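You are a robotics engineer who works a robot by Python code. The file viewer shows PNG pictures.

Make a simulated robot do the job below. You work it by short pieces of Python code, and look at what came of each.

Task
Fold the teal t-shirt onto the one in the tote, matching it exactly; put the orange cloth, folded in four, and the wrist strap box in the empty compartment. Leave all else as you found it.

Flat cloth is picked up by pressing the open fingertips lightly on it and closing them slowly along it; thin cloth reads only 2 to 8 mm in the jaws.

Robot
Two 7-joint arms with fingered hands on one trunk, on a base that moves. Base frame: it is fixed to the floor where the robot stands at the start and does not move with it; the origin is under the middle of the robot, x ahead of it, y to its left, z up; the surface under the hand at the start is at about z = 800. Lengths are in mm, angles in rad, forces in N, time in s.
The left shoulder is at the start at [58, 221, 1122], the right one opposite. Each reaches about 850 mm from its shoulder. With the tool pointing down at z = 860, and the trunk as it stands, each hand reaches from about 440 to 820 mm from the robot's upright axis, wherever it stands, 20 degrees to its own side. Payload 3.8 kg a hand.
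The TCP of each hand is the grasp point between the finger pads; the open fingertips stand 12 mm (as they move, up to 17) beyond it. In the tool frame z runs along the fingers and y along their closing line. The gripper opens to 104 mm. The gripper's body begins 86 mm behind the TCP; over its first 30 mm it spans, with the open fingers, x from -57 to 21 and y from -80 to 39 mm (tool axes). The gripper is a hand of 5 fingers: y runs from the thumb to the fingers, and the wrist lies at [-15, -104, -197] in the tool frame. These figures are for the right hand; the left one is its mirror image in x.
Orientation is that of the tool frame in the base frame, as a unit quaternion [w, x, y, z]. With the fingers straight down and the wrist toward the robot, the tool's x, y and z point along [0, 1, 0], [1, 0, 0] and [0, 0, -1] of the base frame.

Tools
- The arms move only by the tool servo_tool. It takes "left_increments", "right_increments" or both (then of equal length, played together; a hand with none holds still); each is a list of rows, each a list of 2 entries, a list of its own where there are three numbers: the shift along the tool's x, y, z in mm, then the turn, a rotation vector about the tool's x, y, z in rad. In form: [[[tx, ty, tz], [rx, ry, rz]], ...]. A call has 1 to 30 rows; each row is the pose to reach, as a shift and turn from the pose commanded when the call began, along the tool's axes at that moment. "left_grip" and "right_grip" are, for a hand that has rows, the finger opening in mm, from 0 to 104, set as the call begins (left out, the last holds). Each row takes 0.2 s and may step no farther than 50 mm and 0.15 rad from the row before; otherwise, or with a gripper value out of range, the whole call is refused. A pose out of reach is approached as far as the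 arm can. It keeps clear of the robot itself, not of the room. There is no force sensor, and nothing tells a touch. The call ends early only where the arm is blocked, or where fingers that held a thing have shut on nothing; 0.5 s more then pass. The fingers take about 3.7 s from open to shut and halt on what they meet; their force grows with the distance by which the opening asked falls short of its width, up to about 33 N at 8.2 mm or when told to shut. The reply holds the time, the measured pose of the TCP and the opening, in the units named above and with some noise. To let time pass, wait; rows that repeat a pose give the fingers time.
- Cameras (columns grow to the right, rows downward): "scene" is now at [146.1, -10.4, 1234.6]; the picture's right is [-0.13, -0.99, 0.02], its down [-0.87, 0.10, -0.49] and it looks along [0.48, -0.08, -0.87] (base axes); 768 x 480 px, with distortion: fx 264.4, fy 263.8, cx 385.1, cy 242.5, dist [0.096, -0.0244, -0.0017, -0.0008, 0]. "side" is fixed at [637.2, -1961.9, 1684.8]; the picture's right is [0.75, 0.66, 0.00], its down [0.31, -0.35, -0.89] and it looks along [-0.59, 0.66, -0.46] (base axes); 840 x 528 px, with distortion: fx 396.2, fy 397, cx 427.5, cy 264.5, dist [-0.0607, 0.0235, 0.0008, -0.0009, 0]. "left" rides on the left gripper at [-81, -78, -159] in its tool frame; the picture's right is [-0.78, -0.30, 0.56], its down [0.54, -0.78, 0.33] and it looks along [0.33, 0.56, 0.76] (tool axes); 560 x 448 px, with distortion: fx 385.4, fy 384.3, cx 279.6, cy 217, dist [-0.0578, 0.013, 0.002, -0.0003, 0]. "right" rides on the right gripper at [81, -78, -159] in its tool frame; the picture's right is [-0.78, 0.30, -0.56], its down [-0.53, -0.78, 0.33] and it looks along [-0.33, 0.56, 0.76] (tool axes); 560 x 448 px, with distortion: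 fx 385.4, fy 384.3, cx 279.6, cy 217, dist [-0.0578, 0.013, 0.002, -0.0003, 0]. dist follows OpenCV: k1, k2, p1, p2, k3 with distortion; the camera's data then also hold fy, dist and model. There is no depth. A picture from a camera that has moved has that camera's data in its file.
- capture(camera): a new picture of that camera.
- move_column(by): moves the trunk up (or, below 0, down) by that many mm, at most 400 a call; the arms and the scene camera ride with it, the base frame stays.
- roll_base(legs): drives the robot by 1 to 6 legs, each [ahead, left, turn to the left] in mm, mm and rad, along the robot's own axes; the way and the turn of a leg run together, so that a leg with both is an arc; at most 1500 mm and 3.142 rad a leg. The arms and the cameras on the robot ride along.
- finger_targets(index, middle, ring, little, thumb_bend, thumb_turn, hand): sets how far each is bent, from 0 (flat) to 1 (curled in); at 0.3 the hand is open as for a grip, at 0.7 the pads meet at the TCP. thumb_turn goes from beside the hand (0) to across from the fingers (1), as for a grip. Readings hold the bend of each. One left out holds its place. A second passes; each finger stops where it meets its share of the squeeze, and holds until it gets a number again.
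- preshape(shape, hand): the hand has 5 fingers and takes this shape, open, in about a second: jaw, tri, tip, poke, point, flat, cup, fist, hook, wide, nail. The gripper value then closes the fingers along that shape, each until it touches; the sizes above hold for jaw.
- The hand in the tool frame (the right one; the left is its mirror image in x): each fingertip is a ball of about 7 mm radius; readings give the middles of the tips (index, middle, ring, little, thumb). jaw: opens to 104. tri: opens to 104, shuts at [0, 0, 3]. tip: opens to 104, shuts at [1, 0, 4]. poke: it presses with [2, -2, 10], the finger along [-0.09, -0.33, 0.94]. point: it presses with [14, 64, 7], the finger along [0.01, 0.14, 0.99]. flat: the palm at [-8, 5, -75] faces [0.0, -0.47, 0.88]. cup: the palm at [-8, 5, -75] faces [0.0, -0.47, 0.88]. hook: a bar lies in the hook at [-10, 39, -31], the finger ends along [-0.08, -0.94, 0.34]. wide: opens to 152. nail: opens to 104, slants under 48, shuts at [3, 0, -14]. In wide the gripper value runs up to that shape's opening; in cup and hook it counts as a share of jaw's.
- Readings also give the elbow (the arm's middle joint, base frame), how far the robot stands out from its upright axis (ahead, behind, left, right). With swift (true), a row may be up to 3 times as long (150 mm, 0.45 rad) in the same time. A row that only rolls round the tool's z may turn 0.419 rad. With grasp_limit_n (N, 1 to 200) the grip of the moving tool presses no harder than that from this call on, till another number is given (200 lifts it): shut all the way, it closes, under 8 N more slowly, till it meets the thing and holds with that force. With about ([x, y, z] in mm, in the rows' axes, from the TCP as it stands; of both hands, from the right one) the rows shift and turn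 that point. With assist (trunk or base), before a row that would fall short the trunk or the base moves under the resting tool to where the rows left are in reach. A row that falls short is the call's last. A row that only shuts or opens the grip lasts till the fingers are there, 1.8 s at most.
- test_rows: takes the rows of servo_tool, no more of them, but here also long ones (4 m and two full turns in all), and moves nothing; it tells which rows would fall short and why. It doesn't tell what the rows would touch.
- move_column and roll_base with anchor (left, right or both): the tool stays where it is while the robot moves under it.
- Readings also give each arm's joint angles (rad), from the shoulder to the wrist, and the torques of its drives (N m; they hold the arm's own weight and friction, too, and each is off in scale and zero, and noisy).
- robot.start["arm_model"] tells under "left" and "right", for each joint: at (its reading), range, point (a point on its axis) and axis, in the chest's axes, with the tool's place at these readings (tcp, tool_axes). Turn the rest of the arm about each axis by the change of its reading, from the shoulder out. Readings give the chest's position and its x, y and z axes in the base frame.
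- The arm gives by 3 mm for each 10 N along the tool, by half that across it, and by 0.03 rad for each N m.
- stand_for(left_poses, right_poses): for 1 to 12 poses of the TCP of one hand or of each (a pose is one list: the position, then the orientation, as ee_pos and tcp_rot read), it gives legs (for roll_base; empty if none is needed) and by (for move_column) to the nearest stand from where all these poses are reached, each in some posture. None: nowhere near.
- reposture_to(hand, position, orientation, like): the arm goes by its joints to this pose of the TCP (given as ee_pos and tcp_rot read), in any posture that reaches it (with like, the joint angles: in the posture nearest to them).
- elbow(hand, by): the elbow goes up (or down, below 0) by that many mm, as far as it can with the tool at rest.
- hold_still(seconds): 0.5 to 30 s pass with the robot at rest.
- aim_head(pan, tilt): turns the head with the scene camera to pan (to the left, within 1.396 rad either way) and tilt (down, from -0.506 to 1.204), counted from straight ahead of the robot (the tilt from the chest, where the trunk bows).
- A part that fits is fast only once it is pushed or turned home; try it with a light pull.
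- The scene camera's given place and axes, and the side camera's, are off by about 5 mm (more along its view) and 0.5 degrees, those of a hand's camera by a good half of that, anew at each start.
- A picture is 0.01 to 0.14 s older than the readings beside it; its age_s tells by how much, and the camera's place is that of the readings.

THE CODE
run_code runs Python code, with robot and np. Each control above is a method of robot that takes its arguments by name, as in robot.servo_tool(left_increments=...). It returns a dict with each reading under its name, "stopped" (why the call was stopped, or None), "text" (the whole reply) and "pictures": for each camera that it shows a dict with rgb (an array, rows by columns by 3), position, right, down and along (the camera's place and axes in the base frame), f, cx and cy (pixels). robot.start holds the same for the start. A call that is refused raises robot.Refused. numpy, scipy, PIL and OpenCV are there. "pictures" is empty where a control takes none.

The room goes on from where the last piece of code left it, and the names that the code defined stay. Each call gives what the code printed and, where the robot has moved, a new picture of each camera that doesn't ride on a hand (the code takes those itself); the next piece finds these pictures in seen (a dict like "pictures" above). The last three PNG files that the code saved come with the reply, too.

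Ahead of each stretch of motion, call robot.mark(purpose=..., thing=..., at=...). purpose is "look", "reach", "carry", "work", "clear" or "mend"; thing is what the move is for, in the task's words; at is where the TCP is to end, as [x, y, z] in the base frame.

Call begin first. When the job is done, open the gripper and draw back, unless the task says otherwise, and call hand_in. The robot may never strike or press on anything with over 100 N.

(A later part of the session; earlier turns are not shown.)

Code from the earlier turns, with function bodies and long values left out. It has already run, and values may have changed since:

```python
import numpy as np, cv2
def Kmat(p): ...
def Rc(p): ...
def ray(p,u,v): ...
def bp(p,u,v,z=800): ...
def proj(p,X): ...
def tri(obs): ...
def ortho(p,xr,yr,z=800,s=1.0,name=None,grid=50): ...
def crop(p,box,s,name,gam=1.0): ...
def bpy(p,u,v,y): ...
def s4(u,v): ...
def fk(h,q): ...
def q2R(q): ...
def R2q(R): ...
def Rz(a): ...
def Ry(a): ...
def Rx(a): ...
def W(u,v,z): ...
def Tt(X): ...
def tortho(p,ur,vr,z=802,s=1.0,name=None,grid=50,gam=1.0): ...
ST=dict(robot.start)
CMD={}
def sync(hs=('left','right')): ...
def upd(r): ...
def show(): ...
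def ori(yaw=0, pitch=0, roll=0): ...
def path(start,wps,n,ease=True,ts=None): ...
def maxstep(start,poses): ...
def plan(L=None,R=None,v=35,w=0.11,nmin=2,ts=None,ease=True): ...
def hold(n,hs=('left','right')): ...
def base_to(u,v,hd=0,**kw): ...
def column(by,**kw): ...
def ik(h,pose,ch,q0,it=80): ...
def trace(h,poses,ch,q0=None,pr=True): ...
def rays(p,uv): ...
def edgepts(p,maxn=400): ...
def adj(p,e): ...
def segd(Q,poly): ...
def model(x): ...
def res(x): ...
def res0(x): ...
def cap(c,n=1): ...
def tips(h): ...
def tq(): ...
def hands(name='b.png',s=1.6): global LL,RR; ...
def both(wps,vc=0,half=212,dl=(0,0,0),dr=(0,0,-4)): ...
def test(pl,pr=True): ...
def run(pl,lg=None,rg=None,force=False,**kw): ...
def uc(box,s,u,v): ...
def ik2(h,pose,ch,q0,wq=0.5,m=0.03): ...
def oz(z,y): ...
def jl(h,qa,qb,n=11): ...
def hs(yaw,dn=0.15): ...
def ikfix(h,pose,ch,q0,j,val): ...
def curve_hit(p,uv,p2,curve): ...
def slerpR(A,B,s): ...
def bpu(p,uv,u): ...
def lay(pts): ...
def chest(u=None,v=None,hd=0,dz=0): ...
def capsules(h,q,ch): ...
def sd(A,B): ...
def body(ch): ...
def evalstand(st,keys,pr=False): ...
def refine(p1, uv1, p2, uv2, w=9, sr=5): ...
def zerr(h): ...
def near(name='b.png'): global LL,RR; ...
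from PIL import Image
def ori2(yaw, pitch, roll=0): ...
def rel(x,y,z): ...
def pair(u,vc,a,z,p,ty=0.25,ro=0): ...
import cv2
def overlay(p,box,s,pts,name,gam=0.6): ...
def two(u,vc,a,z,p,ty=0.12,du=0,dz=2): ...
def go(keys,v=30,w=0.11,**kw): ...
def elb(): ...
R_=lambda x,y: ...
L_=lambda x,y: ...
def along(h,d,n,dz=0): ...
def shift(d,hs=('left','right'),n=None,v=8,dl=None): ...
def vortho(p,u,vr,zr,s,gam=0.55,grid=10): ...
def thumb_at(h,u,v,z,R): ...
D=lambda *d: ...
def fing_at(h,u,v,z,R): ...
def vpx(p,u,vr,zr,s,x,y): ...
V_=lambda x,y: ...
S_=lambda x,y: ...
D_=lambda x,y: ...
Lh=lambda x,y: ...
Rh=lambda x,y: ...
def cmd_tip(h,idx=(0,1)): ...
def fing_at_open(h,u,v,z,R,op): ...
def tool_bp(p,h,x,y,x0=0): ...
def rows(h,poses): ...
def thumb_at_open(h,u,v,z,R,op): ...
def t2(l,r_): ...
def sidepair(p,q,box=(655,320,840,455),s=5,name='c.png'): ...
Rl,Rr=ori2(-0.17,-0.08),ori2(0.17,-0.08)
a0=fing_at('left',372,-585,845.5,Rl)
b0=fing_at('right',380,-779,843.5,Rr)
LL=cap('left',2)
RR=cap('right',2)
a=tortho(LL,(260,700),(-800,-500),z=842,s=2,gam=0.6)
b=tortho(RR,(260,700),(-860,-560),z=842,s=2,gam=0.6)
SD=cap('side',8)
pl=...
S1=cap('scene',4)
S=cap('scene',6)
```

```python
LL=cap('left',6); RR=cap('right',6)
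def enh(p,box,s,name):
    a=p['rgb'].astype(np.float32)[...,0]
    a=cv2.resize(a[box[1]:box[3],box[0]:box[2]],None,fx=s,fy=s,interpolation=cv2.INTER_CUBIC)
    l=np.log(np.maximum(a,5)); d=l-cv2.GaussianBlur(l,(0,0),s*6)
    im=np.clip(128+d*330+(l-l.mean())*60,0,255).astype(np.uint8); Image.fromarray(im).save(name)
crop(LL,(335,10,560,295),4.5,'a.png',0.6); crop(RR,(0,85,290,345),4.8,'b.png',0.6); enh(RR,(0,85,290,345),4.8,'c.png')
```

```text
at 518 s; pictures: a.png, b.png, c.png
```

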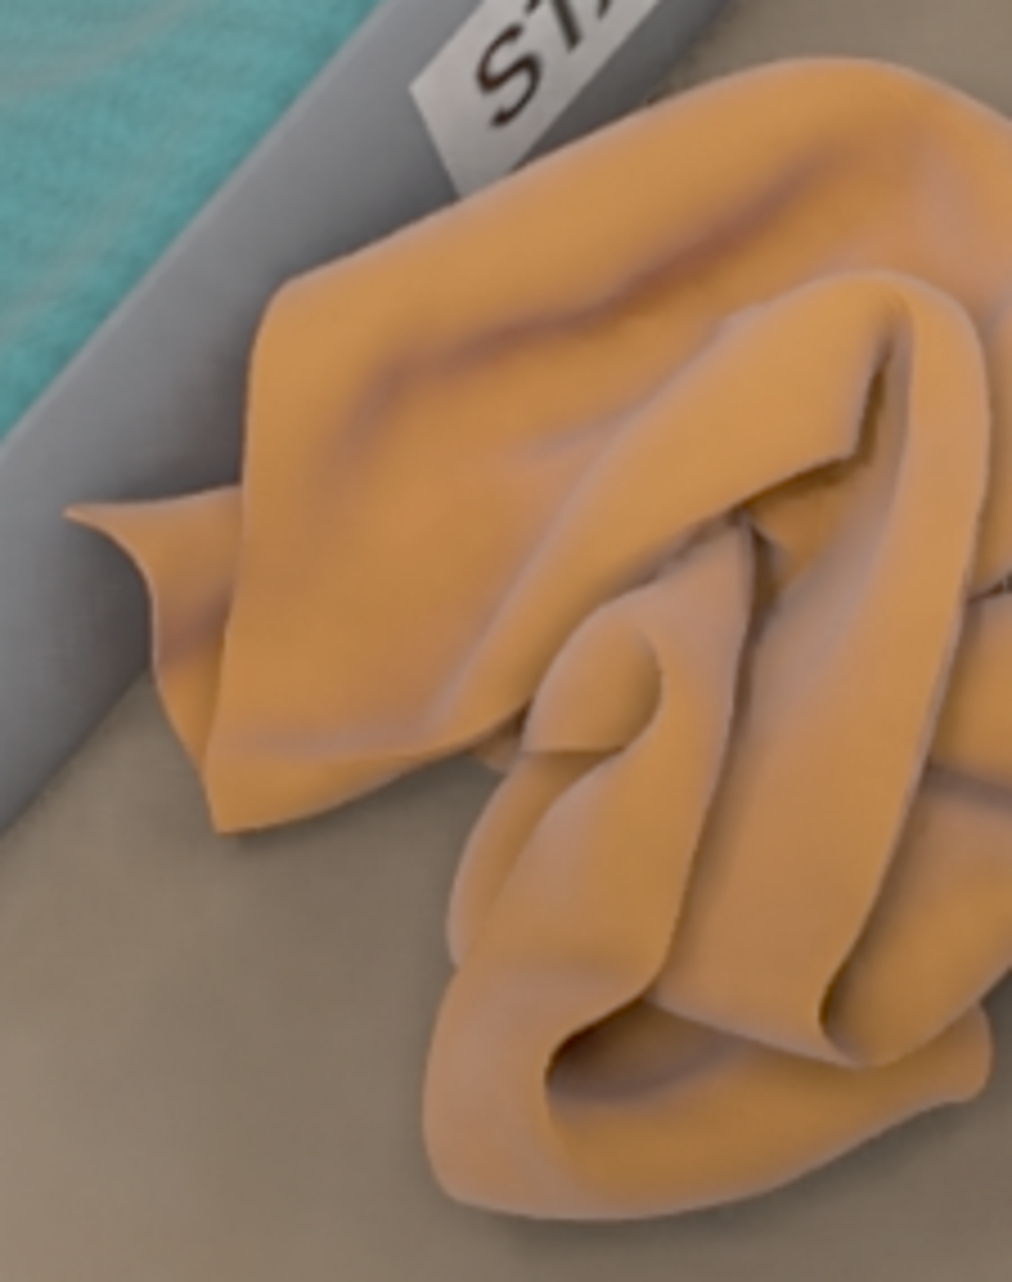

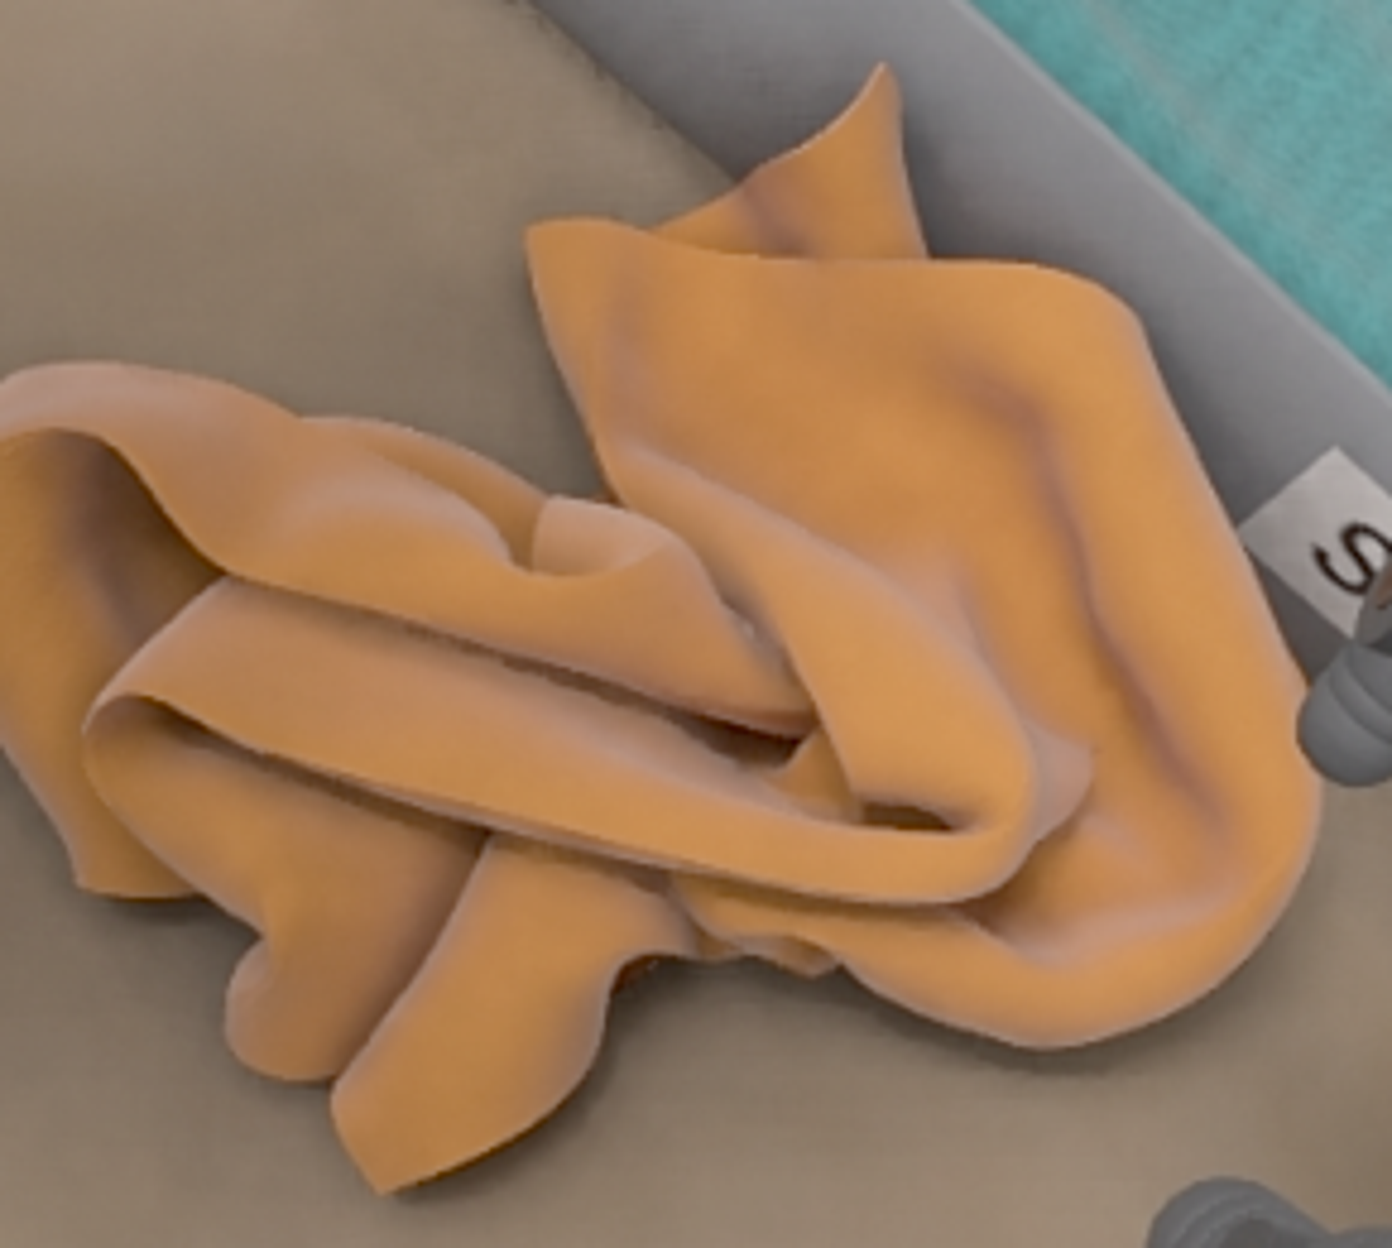

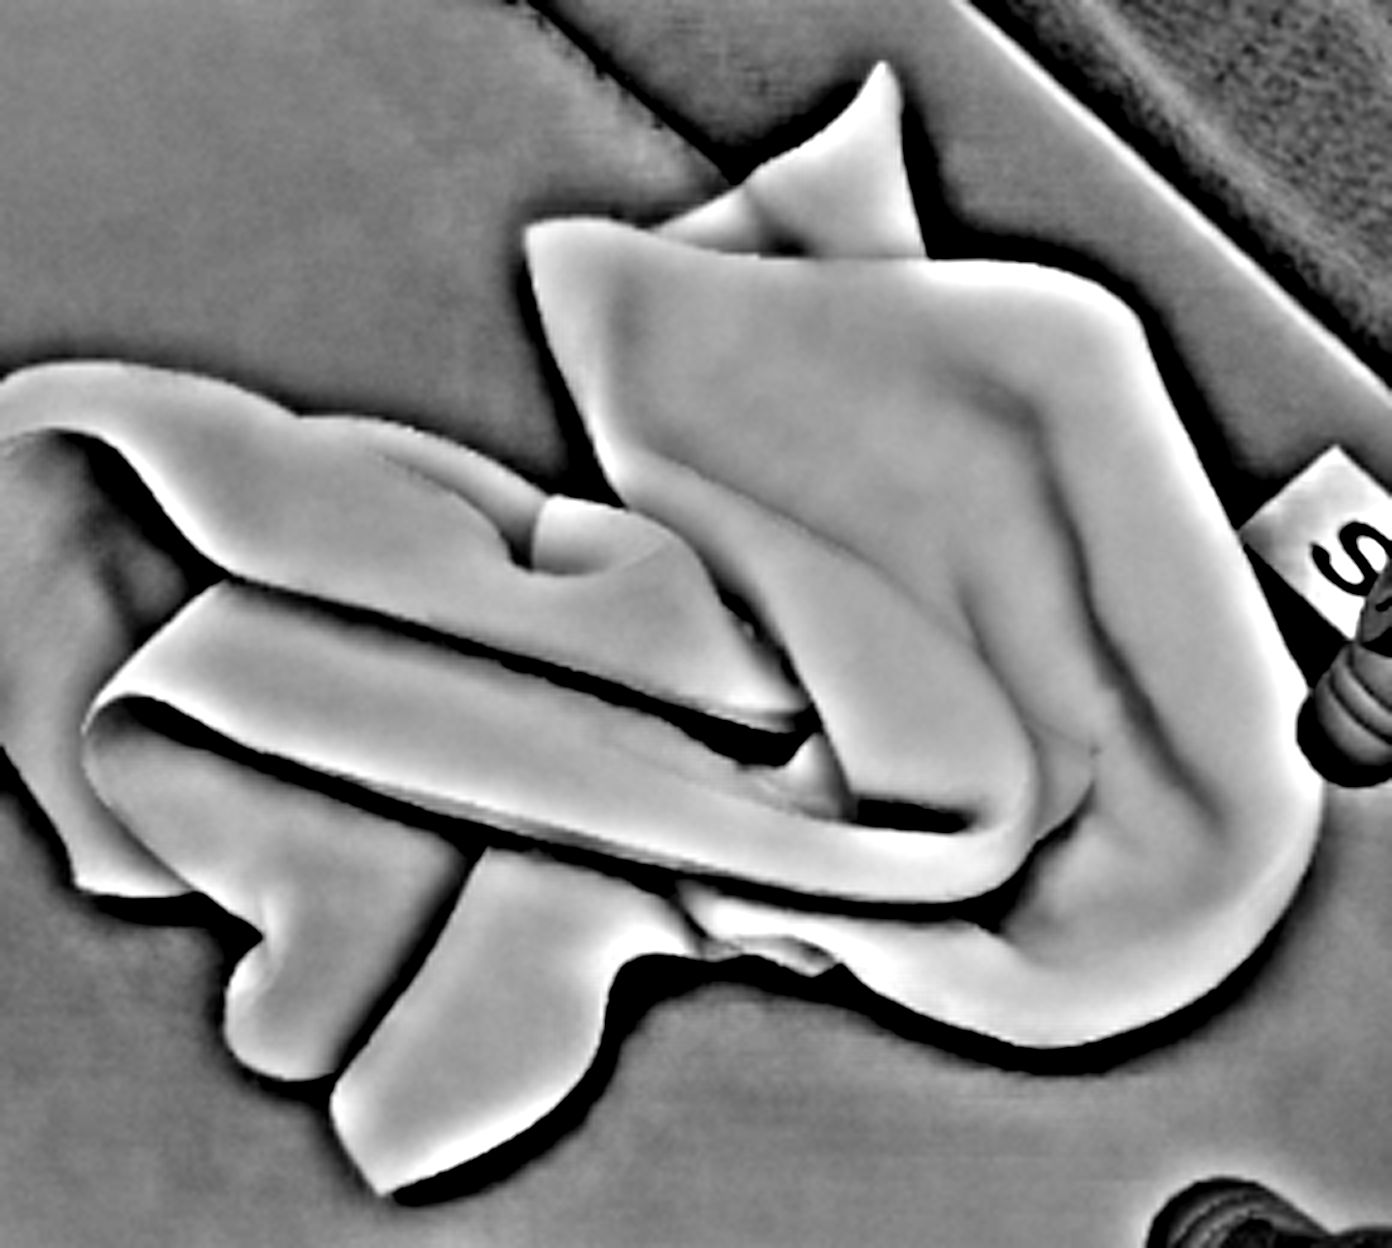

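```python
def L_a(x,y): return (LL,335+(x+0.5)/4.5-0.5,10+(y+0.5)/4.5-0.5)
def R_b(x,y): return (RR,(x+0.5)/4.8-0.5,85+(y+0.5)/4.8-0.5)
def S_o(x,y):
    q=proj(S,W(320-y/4,-520-x/4,820)[None])[0]; return (S,q[0],q[1])
for nm,l,r_,s_ in [('B',(218,832),(526,232),(210,418)),('A',(66,514),(883,62),(318,5)),('C',(980,1095),(78,886),(340,955)),('kink',(855,455),(855,803),(630,585)),('label',(410,88),(1338,447),None)]:
    o=[L_a(*l),R_b(*r_)]
    a=tri(o); print(nm,Tt(a[0]).round(1),np.round(a[1],1),end=' | ')
    if s_: a=tri(o+[S_o(*s_)]); print(Tt(a[0]).round(1),np.round(a[1],1))
print(); print(Tt(LL['position']),Tt(RR['position']))
a=tortho(LL,(120,300),(-720,-520),z=820,s=4,gam=0.7,grid=20); b=tortho(RR,(120,300),(-720,-520),z=820,s=4,gam=0.7,grid=20)
Image.fromarray(np.hstack([a,b])).save('a.png')
SD=cap('side',8); crop(SD,(595,305,685,385),12,'b.png',0.7)
```

```text
B [ 230.4 -572.8  810.8] [2.6 2.6] | [ 232.2 -572.1  807. ] [2.  3.6 2.2]
A [ 274.7 -601.2  859.4] [2.8 2.8] | [ 275.7 -601.1  856.4] [1.3 4.5 3.3]
C [  92.2 -603.9  811.3] [1.9 1.9] | [  93.2 -604.3  806.2] [1.6 2.9 1.3]
kink [ 164.8 -680.3  831.3] [1.3 1.3] | [ 163.1 -678.3  832.8] [1.  2.7 2.9]
label [ 283.8 -714.4  855.6] [2. 2.] | 
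[   4.11570259 -528.40369775 1090.72307604] [  -2.16773932 -651.68249656 1089.88094916]
at 518 s; pictures: a.png, b.png
```

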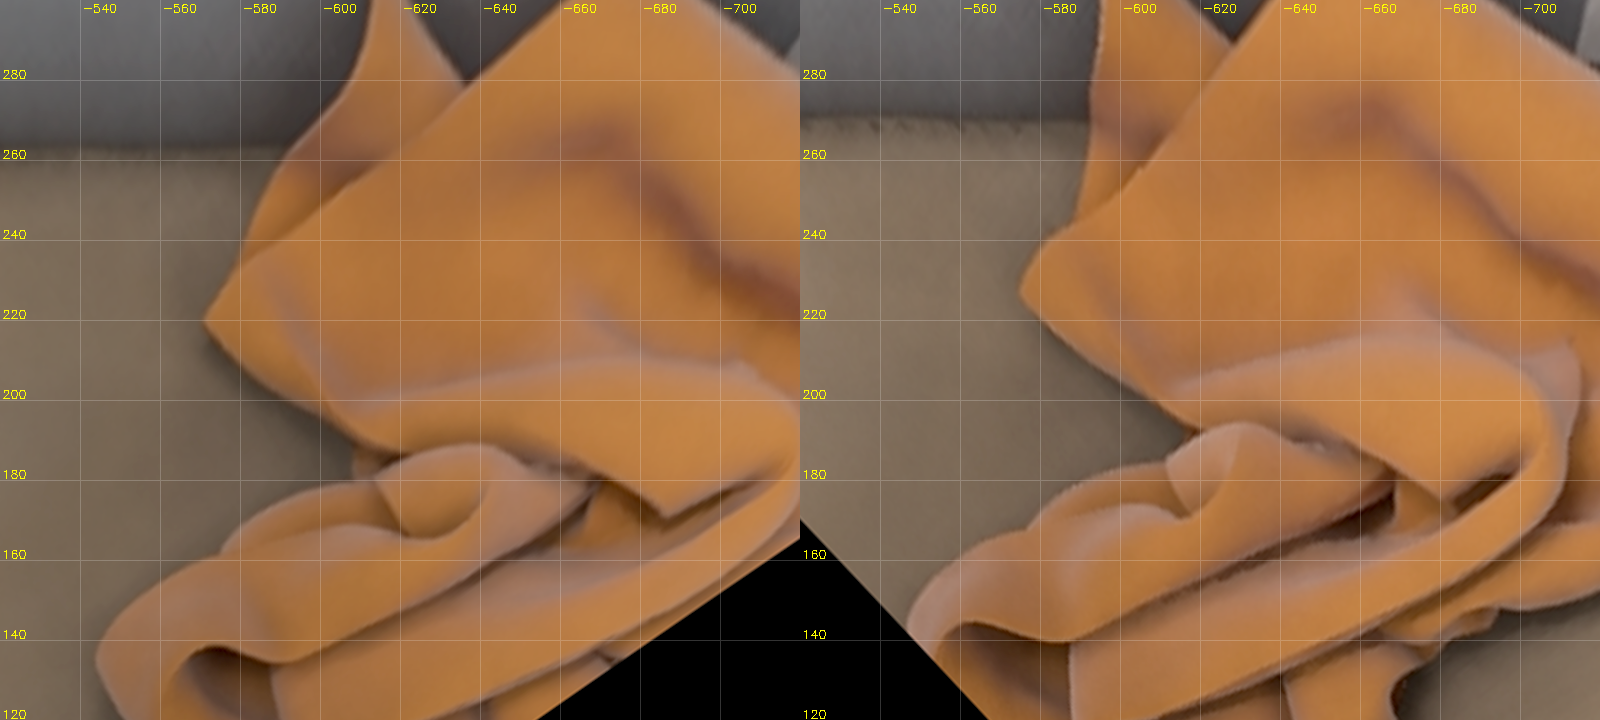

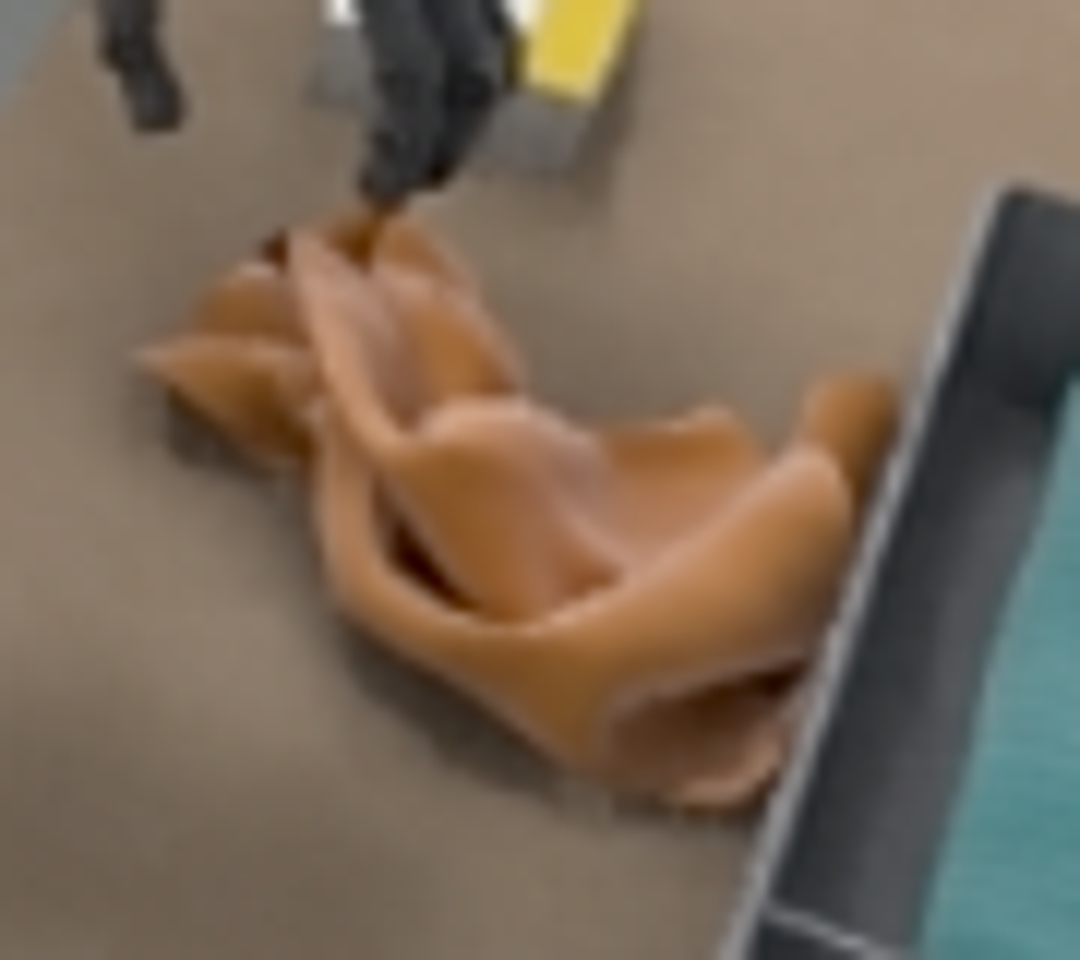

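```python
def handpts(h,p,R,op):
    sx=1 if h=='left' else -1; P=[]
    for x,dz in((-6,0),(11,0),(28,-4),(44,-16)):
        P+=[(sx*x,op/2+7,4+dz,7),(sx*x*1.04,op/2+26,-8+dz,8),(sx*x*1.08,50+op/4,-35+dz*.4,10),(sx*x*1.05,30,-88,12)]
    P+=[(0,-op/2-8,2.5,7),(0,-op/2*0.8-20,-20,10),(0,-op/2*0.5-28,-60,17),(sx*10,-55,-100,25),(sx*15,-104,-197,42),(-sx*81,-78,-159,24)]
    P=np.array(P,float); return Tt(P[:,:3]@R.T+p),P[:,3]
RB=ori2(-0.87,0.55,0.3)
A0=thumb_at_open('left',198,-569,811,RB,36); A1=thumb_at_open('left',218,-593,814,RB,0)
for a,op in((A0,36),(A1,0)):
    X,rad=handpts('left',*a,op); print(Tt(a[0]).round(1),'max u',(X[:,0]+rad).max().round(1),'low',(X[:,2]-rad).round(0)[-6:],X[-2:].round(0))
robot.mark(purpose="reach",thing="orange cloth",at=[float(x) for x in A1[0]])
pre=(A0[0]+D(-10,8,32),RB)
pl=plan(L=[(W(175,-540,905),ori2(-0.7,0.42,0.2)),pre],v=25)
r=run(pl,lg=36); show(); elb(); print(tips('left'))
LL2=cap('left',3); RR2=cap('right',3)
im=Image.fromarray(np.hstack([LL2['rgb'],RR2['rgb']])); im.resize((1792,716),Image.BICUBIC).save('b.png')
```

```text
[ 207.9 -587.9  826. ] max u 256.1 low [804. 815. 839. 858. 897. 869.] [[  70. -454.  939.]
 [  31. -542.  893.]]
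[ 220.1 -598.4  820. ] max u 264.5 low [807. 816. 838. 852. 891. 863.] [[  82. -464.  933.]
 [  43. -552.  887.]]
left T [ 196.6 -580.   858.5] err [-1.3 -0.1  0.5] rot err 0.005 open 36.6 q [ 1.26  0.83 -1.26  1.85  0.72 -0.42  0.22]
right T [ 107.9 -716.3  946.6] err [-0.5  0.2  0.5] rot err 0.002 open 44.8 q [ 1.48  0.89 -1.1   2.21  0.83 -1.47  1.05]
base [-416.6 -609.7] -0.003 t 520.0 trunk [-167.0, 289.0]
elbows [-152. -192.  981.] [ -145. -1042.  1032.]
[[ 204.9 -603.7  865.9]
 [ 217.5 -592.8  870.7]
 [ 227.1 -582.4  878.9]
 [ 232.2 -571.7  895.7]
 [ 186.9 -561.6  843.7]]
at 520 s; pictures: scene, side, b.png
```

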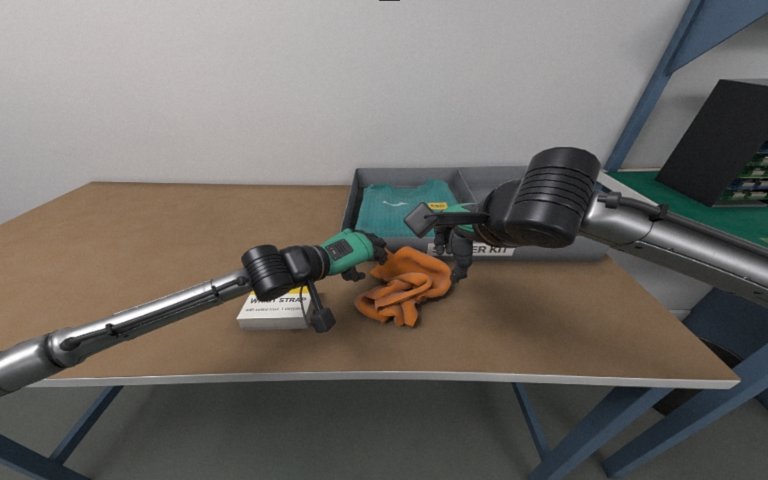

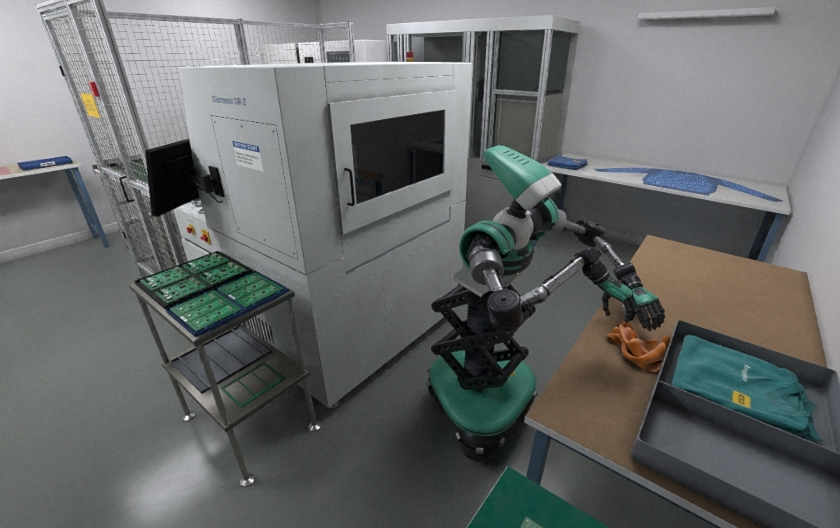

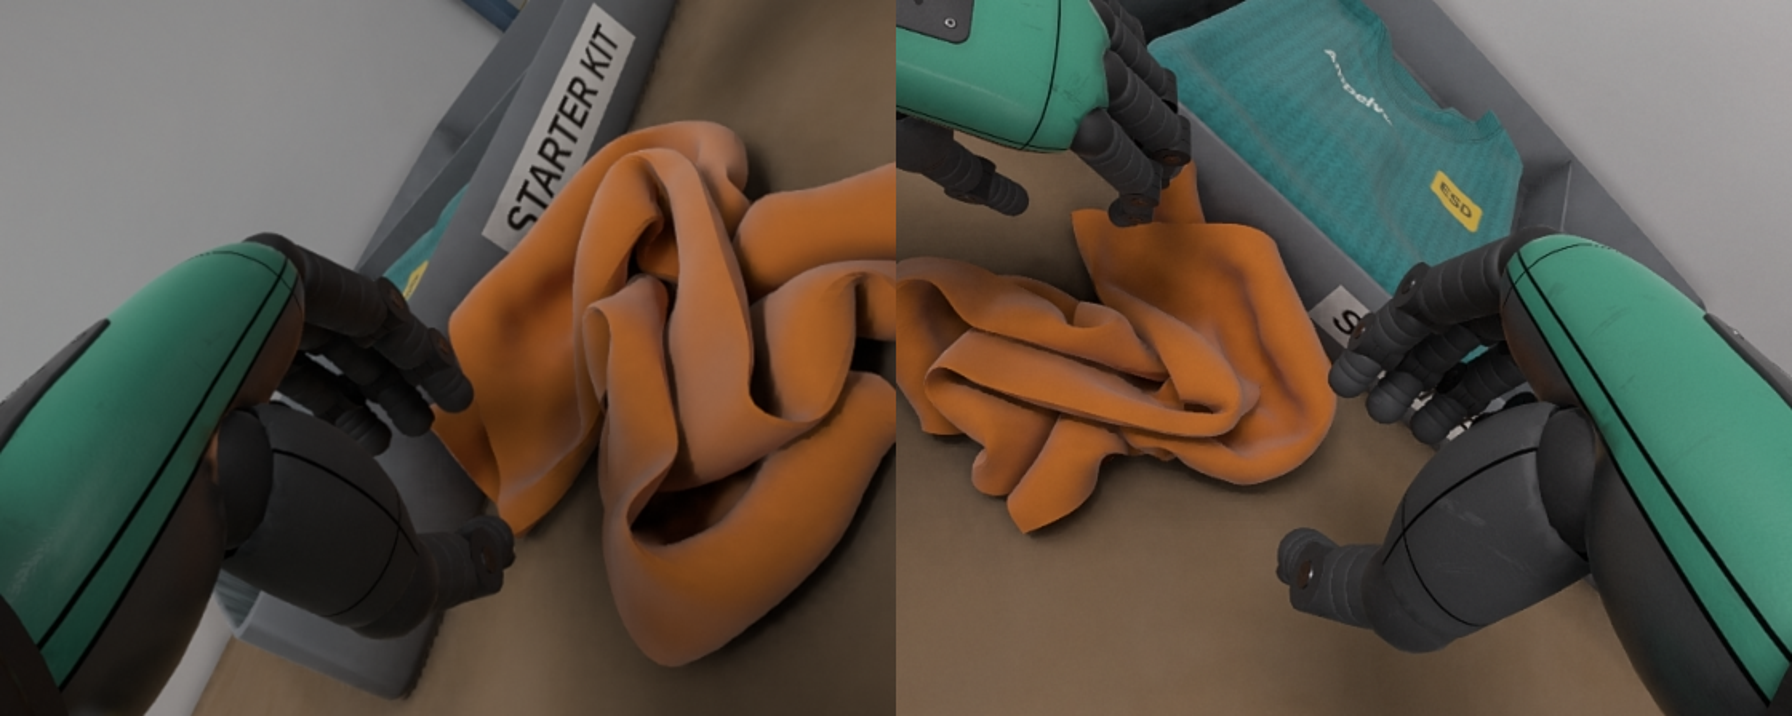

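```python
crop(LL2,(260,220,420,380),7,'a.png',0.55)
for x,y in[(518,538),(512,545)]:
    a=tri([(LL2,x/1.6,y/1.6),R_b(526,232)]); print(Tt(a[0]).round(1),np.round(a[1],1))
    a=tri([(LL2,x/1.6,y/1.6),L_a(218,832)]); print(Tt(a[0]).round(1),np.round(a[1],1))
for z in(804,808,812,816,820): print(z,Tt(bp(LL2,518/1.6,538/1.6,z)).round(1),Tt(bp(*L_a(218,832),z)).round(1),Tt(bp(*R_b(526,232),z)).round(1))
```

```text
[ 236.2 -572.1  807.1] [0.7 0.7]
[ 226.3 -571.5  811.9] [0.7 0.7]
[ 238.8 -570.4  805.8] [0.9 0.9]
[ 224.8 -569.6  814. ] [2.3 2.3]
804 [ 240.8 -573.6  804. ] [ 232.5 -573.4  804. ] [ 239.5 -570.7  804. ]
808 [ 233.5 -572.2  808. ] [ 229.3 -572.8  808. ] [ 236.1 -571.8  808. ]
812 [ 226.3 -570.8  812. ] [ 226.1 -572.2  812. ] [ 232.7 -572.9  812. ]
816 [ 219.  -569.4  816. ] [ 222.9 -571.5  816. ] [ 229.3 -574.1  816. ]
820 [ 211.7 -568.1  820. ] [ 219.8 -570.9  820. ] [ 225.9 -575.2  820. ]
at 520 s; pictures: a.png
```

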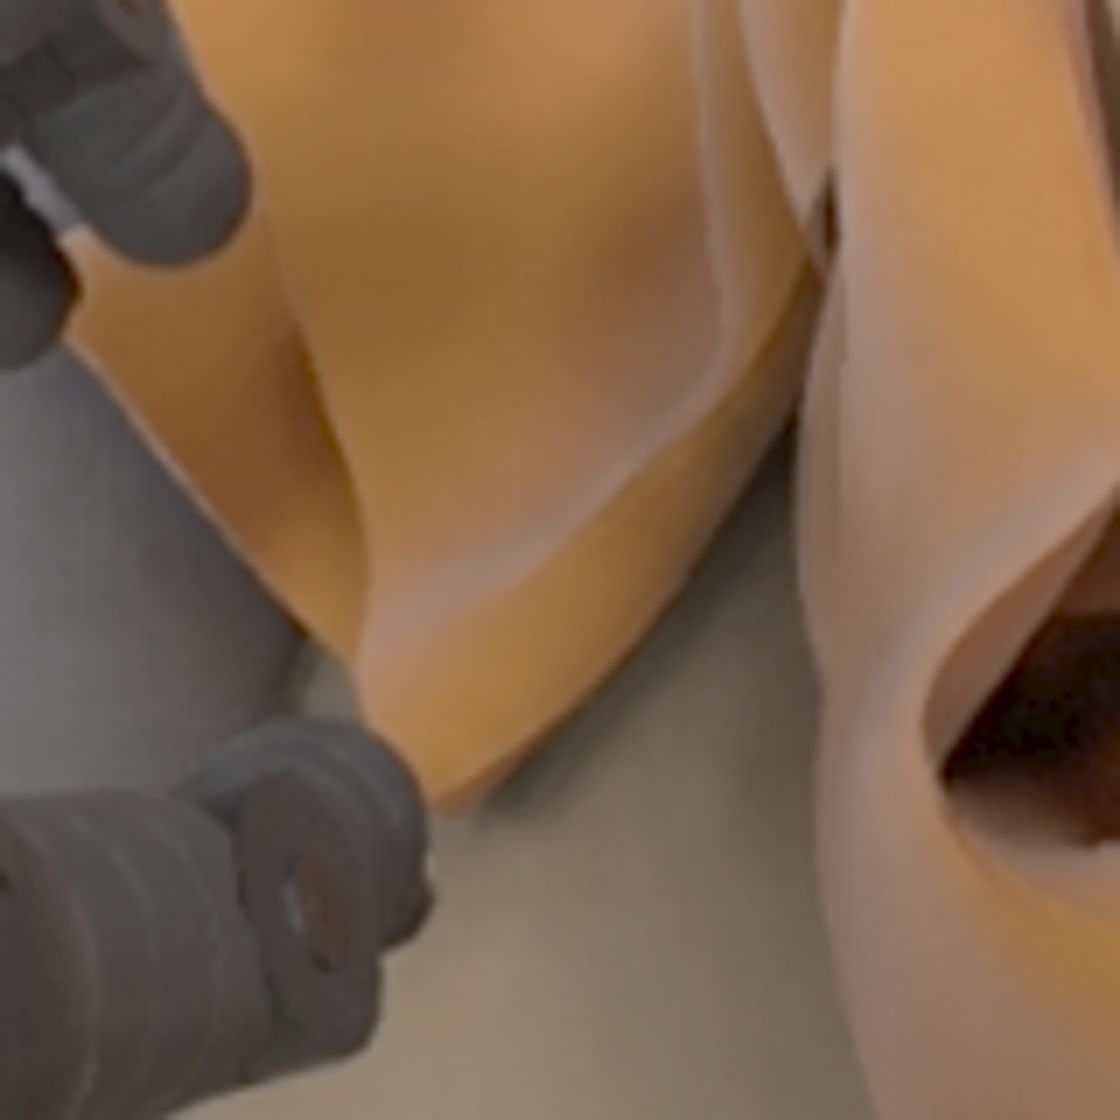

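```python
A0=thumb_at_open('left',201,-568,811,RB,36)
r=run(plan(L=[A0],v=10)); print(zerr('left'),tips('left'))
rw=[]
for i in range(11):
    s=min(1,(i+1)/7.)
    rw.append(thumb_at_open('left',201+19*s,-568-24*s,811+1.5*s,RB,36*(1-s)-2*s))
r=run({'left':rw},lg=0,grasp_limit_n=18); print(zerr('left'),tips('left'),ST['left_opening'])
robot.mark(purpose="carry",thing="orange cloth",at=[float(x) for x in W(150,-560,1380)])
r=run(plan(L=[(CMD['left'][0]+D(-15,5,50),ori2(-0.8,0.55,0.2))],v=12)); show()
hands('b.png')
```

```text
2.8809838033728283 [[ 217.4 -610.6  836.3]
 [ 230.  -599.8  841.1]
 [ 239.5 -589.3  849.3]
 [ 244.7 -578.6  866.1]
 [ 200.5 -569.   814.9]]
-0.3315147348763503 [[ 218.7 -603.2  813.6]
 [ 231.9 -593.5  819.3]
 [ 241.8 -580.1  824.3]
 [ 246.  -569.3  840.3]
 [ 222.  -593.3  815.5]] 0.0
left T [ 205.8 -591.9  868. ] err [-0.9 -0.3 -0. ] rot err 0.004 open 0.0 q [ 1.25  0.77 -1.22  1.82  0.69 -0.49  0.33]
right T [ 107.9 -716.7  946.4] err [-0.5 -0.2  0.3] rot err 0.002 open 44.8 q [ 1.48  0.89 -1.1   2.21  0.83 -1.47  1.05]
base [-416.6 -609.7] -0.003 t 525.8 trunk [-167.0, 289.0]
at 526 s; pictures: scene, side, b.png
```

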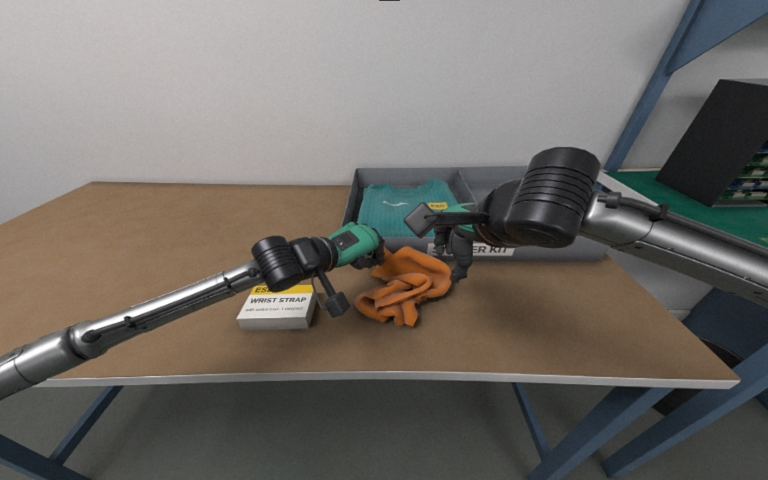

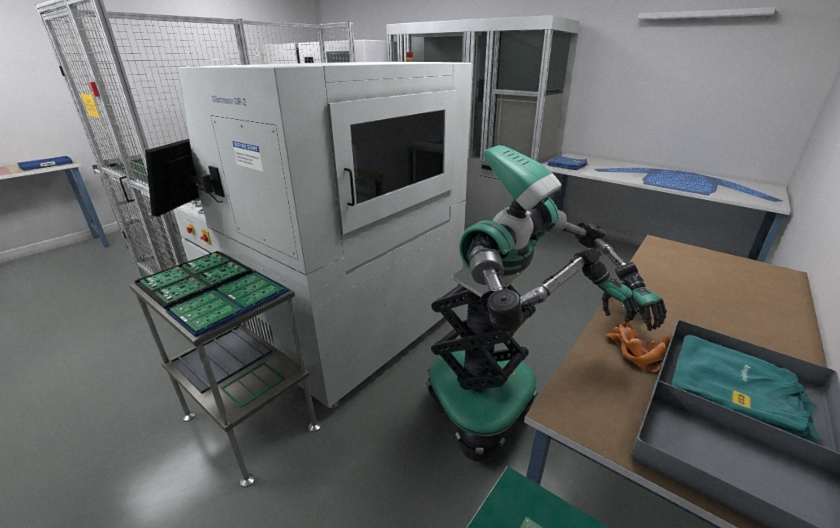

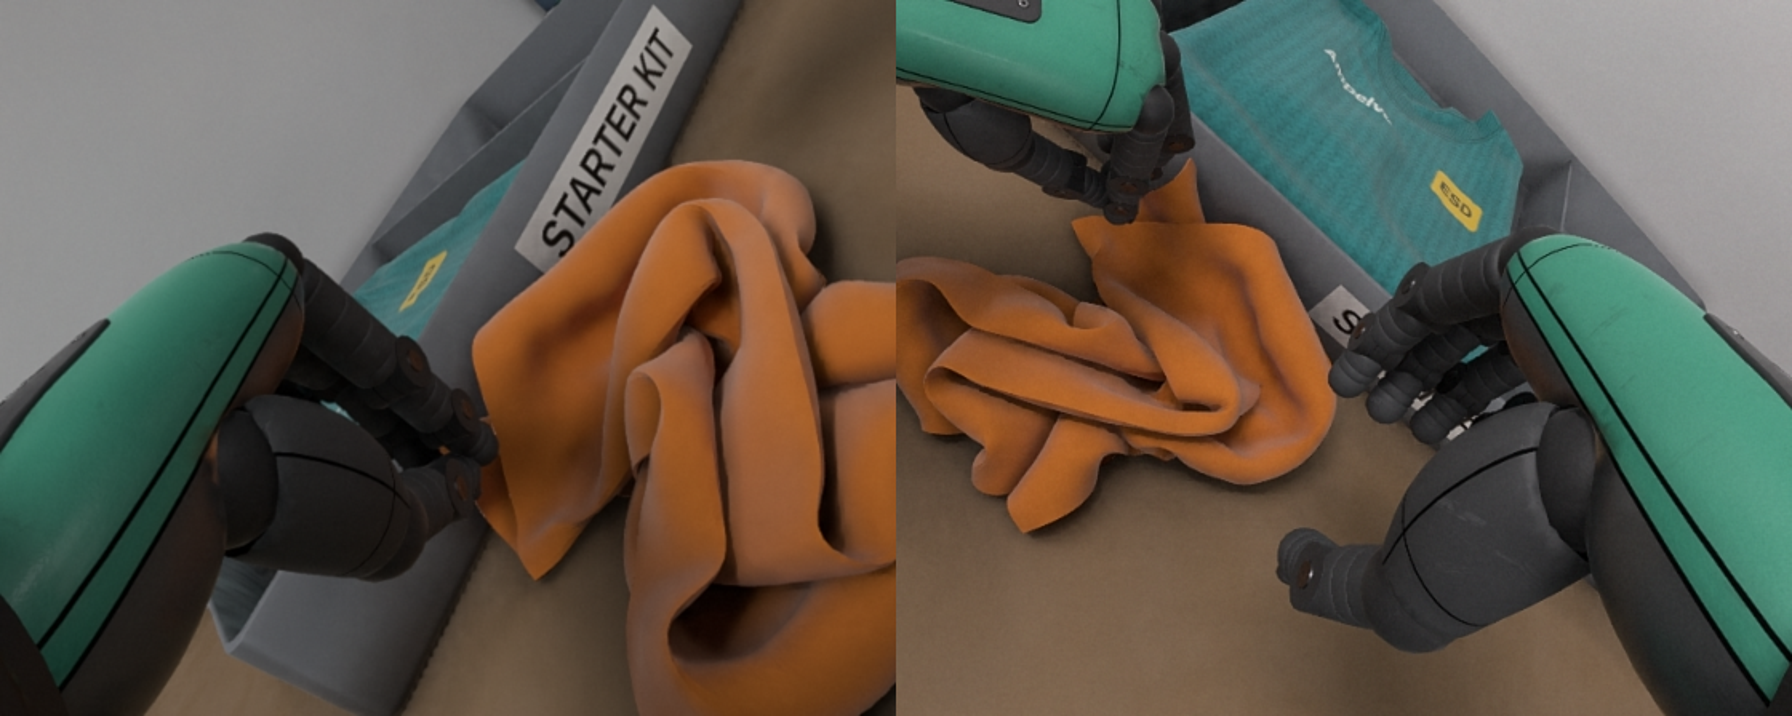

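```python
RR3=cap('right',10)
crop(RR3,(0,235,150,345),10,'a.png',0.6)
crop(LL2,(450,80,560,300),6,'b.png',0.55)
S=cap('scene',10); crop(S,(350,280,435,335),16,'c.png',0.7)
```

```text
at 526 s; pictures: a.png, b.png, c.png
```

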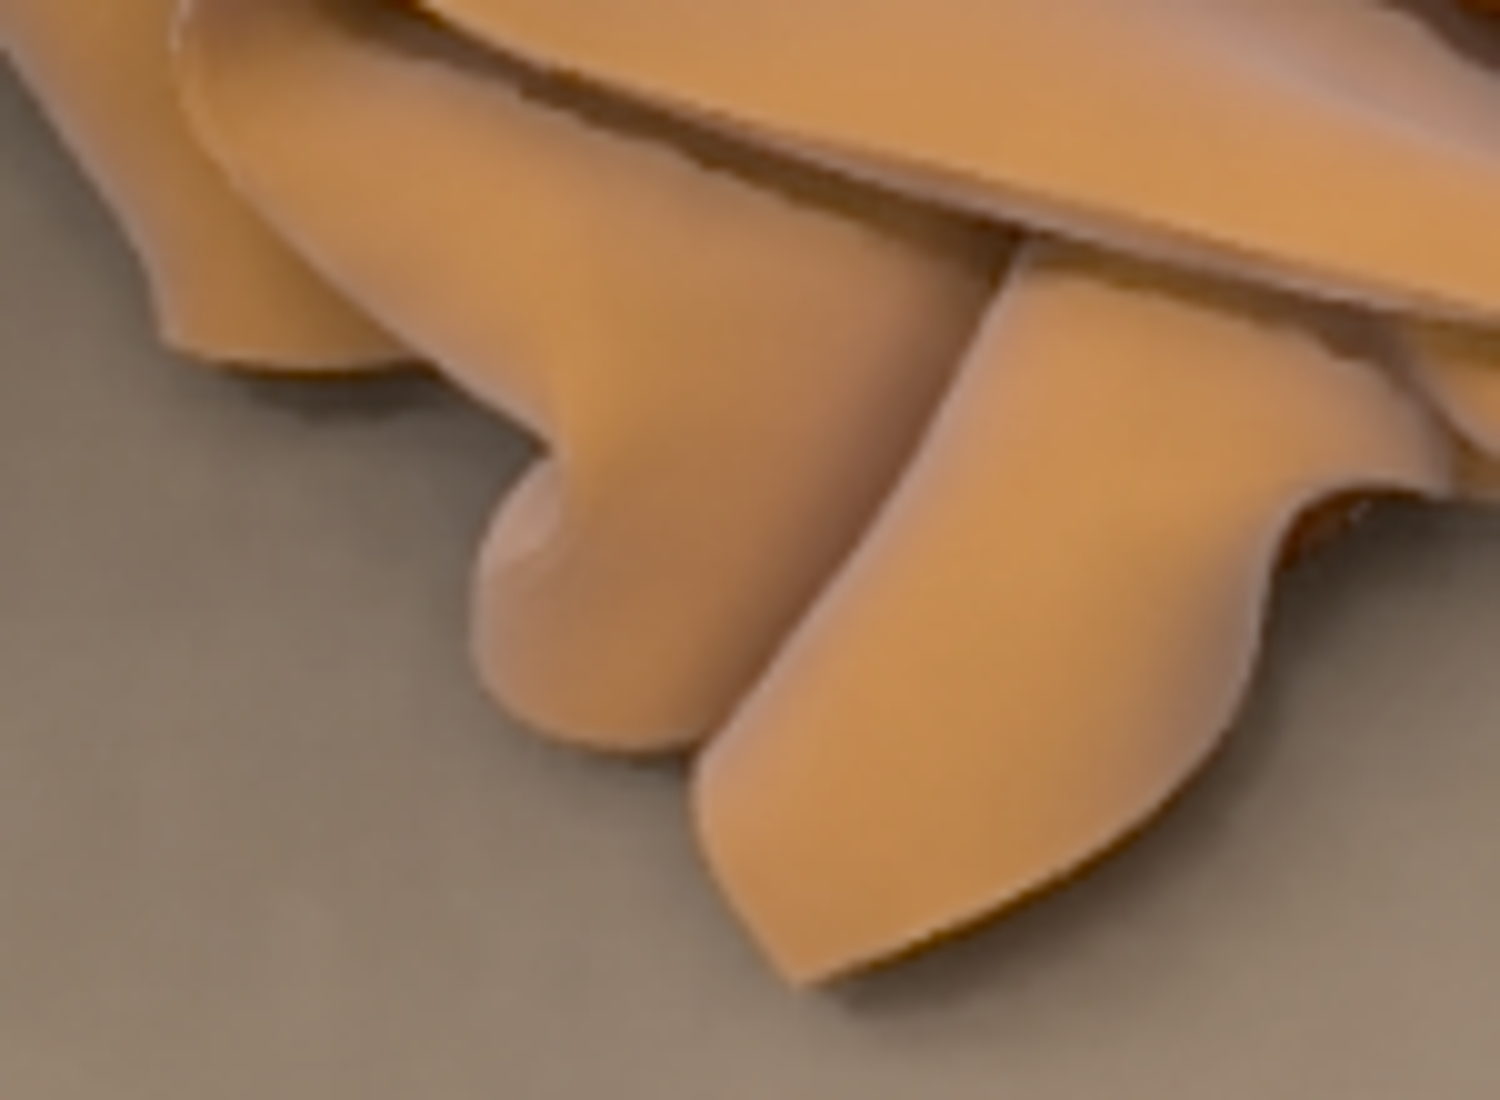

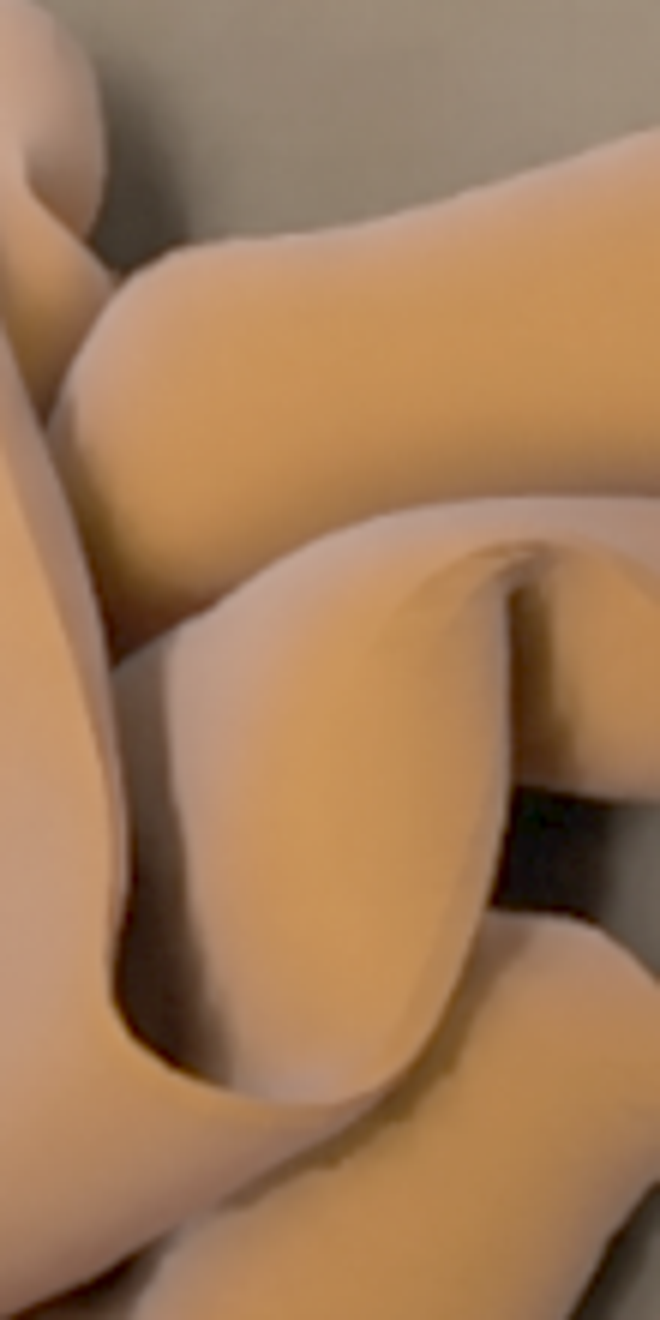

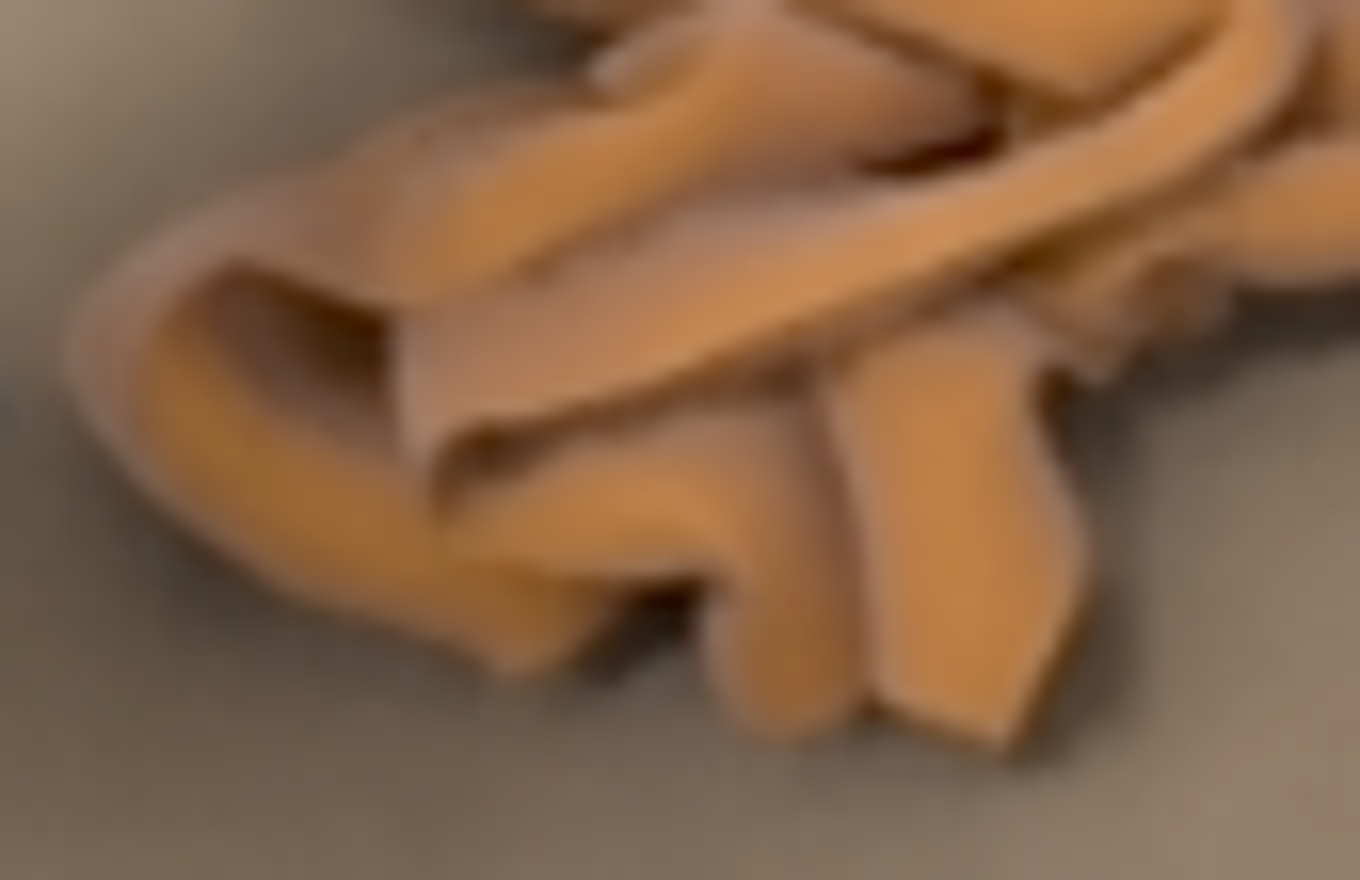

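```python
LL3=cap('left',4)
def P_(o): 
    a=tri(o); return Tt(a[0]).round(1),np.round(a[1],1)
print('arch inner',P_([(LL2,632/1.6,528/1.6),(LL3,668/1.6,640/1.6),L_a(548,1075)]))
print('strip left end',P_([(LL2,757/1.6,408/1.6),L_a(822,1020),R_b(130,695)]))
print('strip right end',P_([(LL2,655/1.6,175/1.6),L_a(900,310),R_b(975,830)]))
print('curl',P_([(LL2,598/1.6,308/1.6),L_a(640,620),R_b(680,540)]))
print('E',P_([R_b(385,1190),S_o(555,985)]))
ims=[tortho(p,(60,240),(-720,-520),z=850,s=3,gam=0.7,grid=20) for p in (LL3,RR3,S)]
Image.fromarray(np.hstack(ims)).save('a.png')
```

```text
arch inner (array([  37.6, -548.4,  928. ]), array([18.4,  7.3, 11.5]))
strip left end (array([  97.7, -599.6,  854.4]), array([15.2, 14.9,  2.9]))
strip right end (array([ 141.3, -691.8,  854.2]), array([17.9, 27.2, 16. ]))
curl (array([ 139.8, -635.9,  865.3]), array([19.6, 26.5, 17.3]))
E (array([  86.6, -661. ,  802.3]), array([0.3, 0.3]))
at 526 s; pictures: a.png
```

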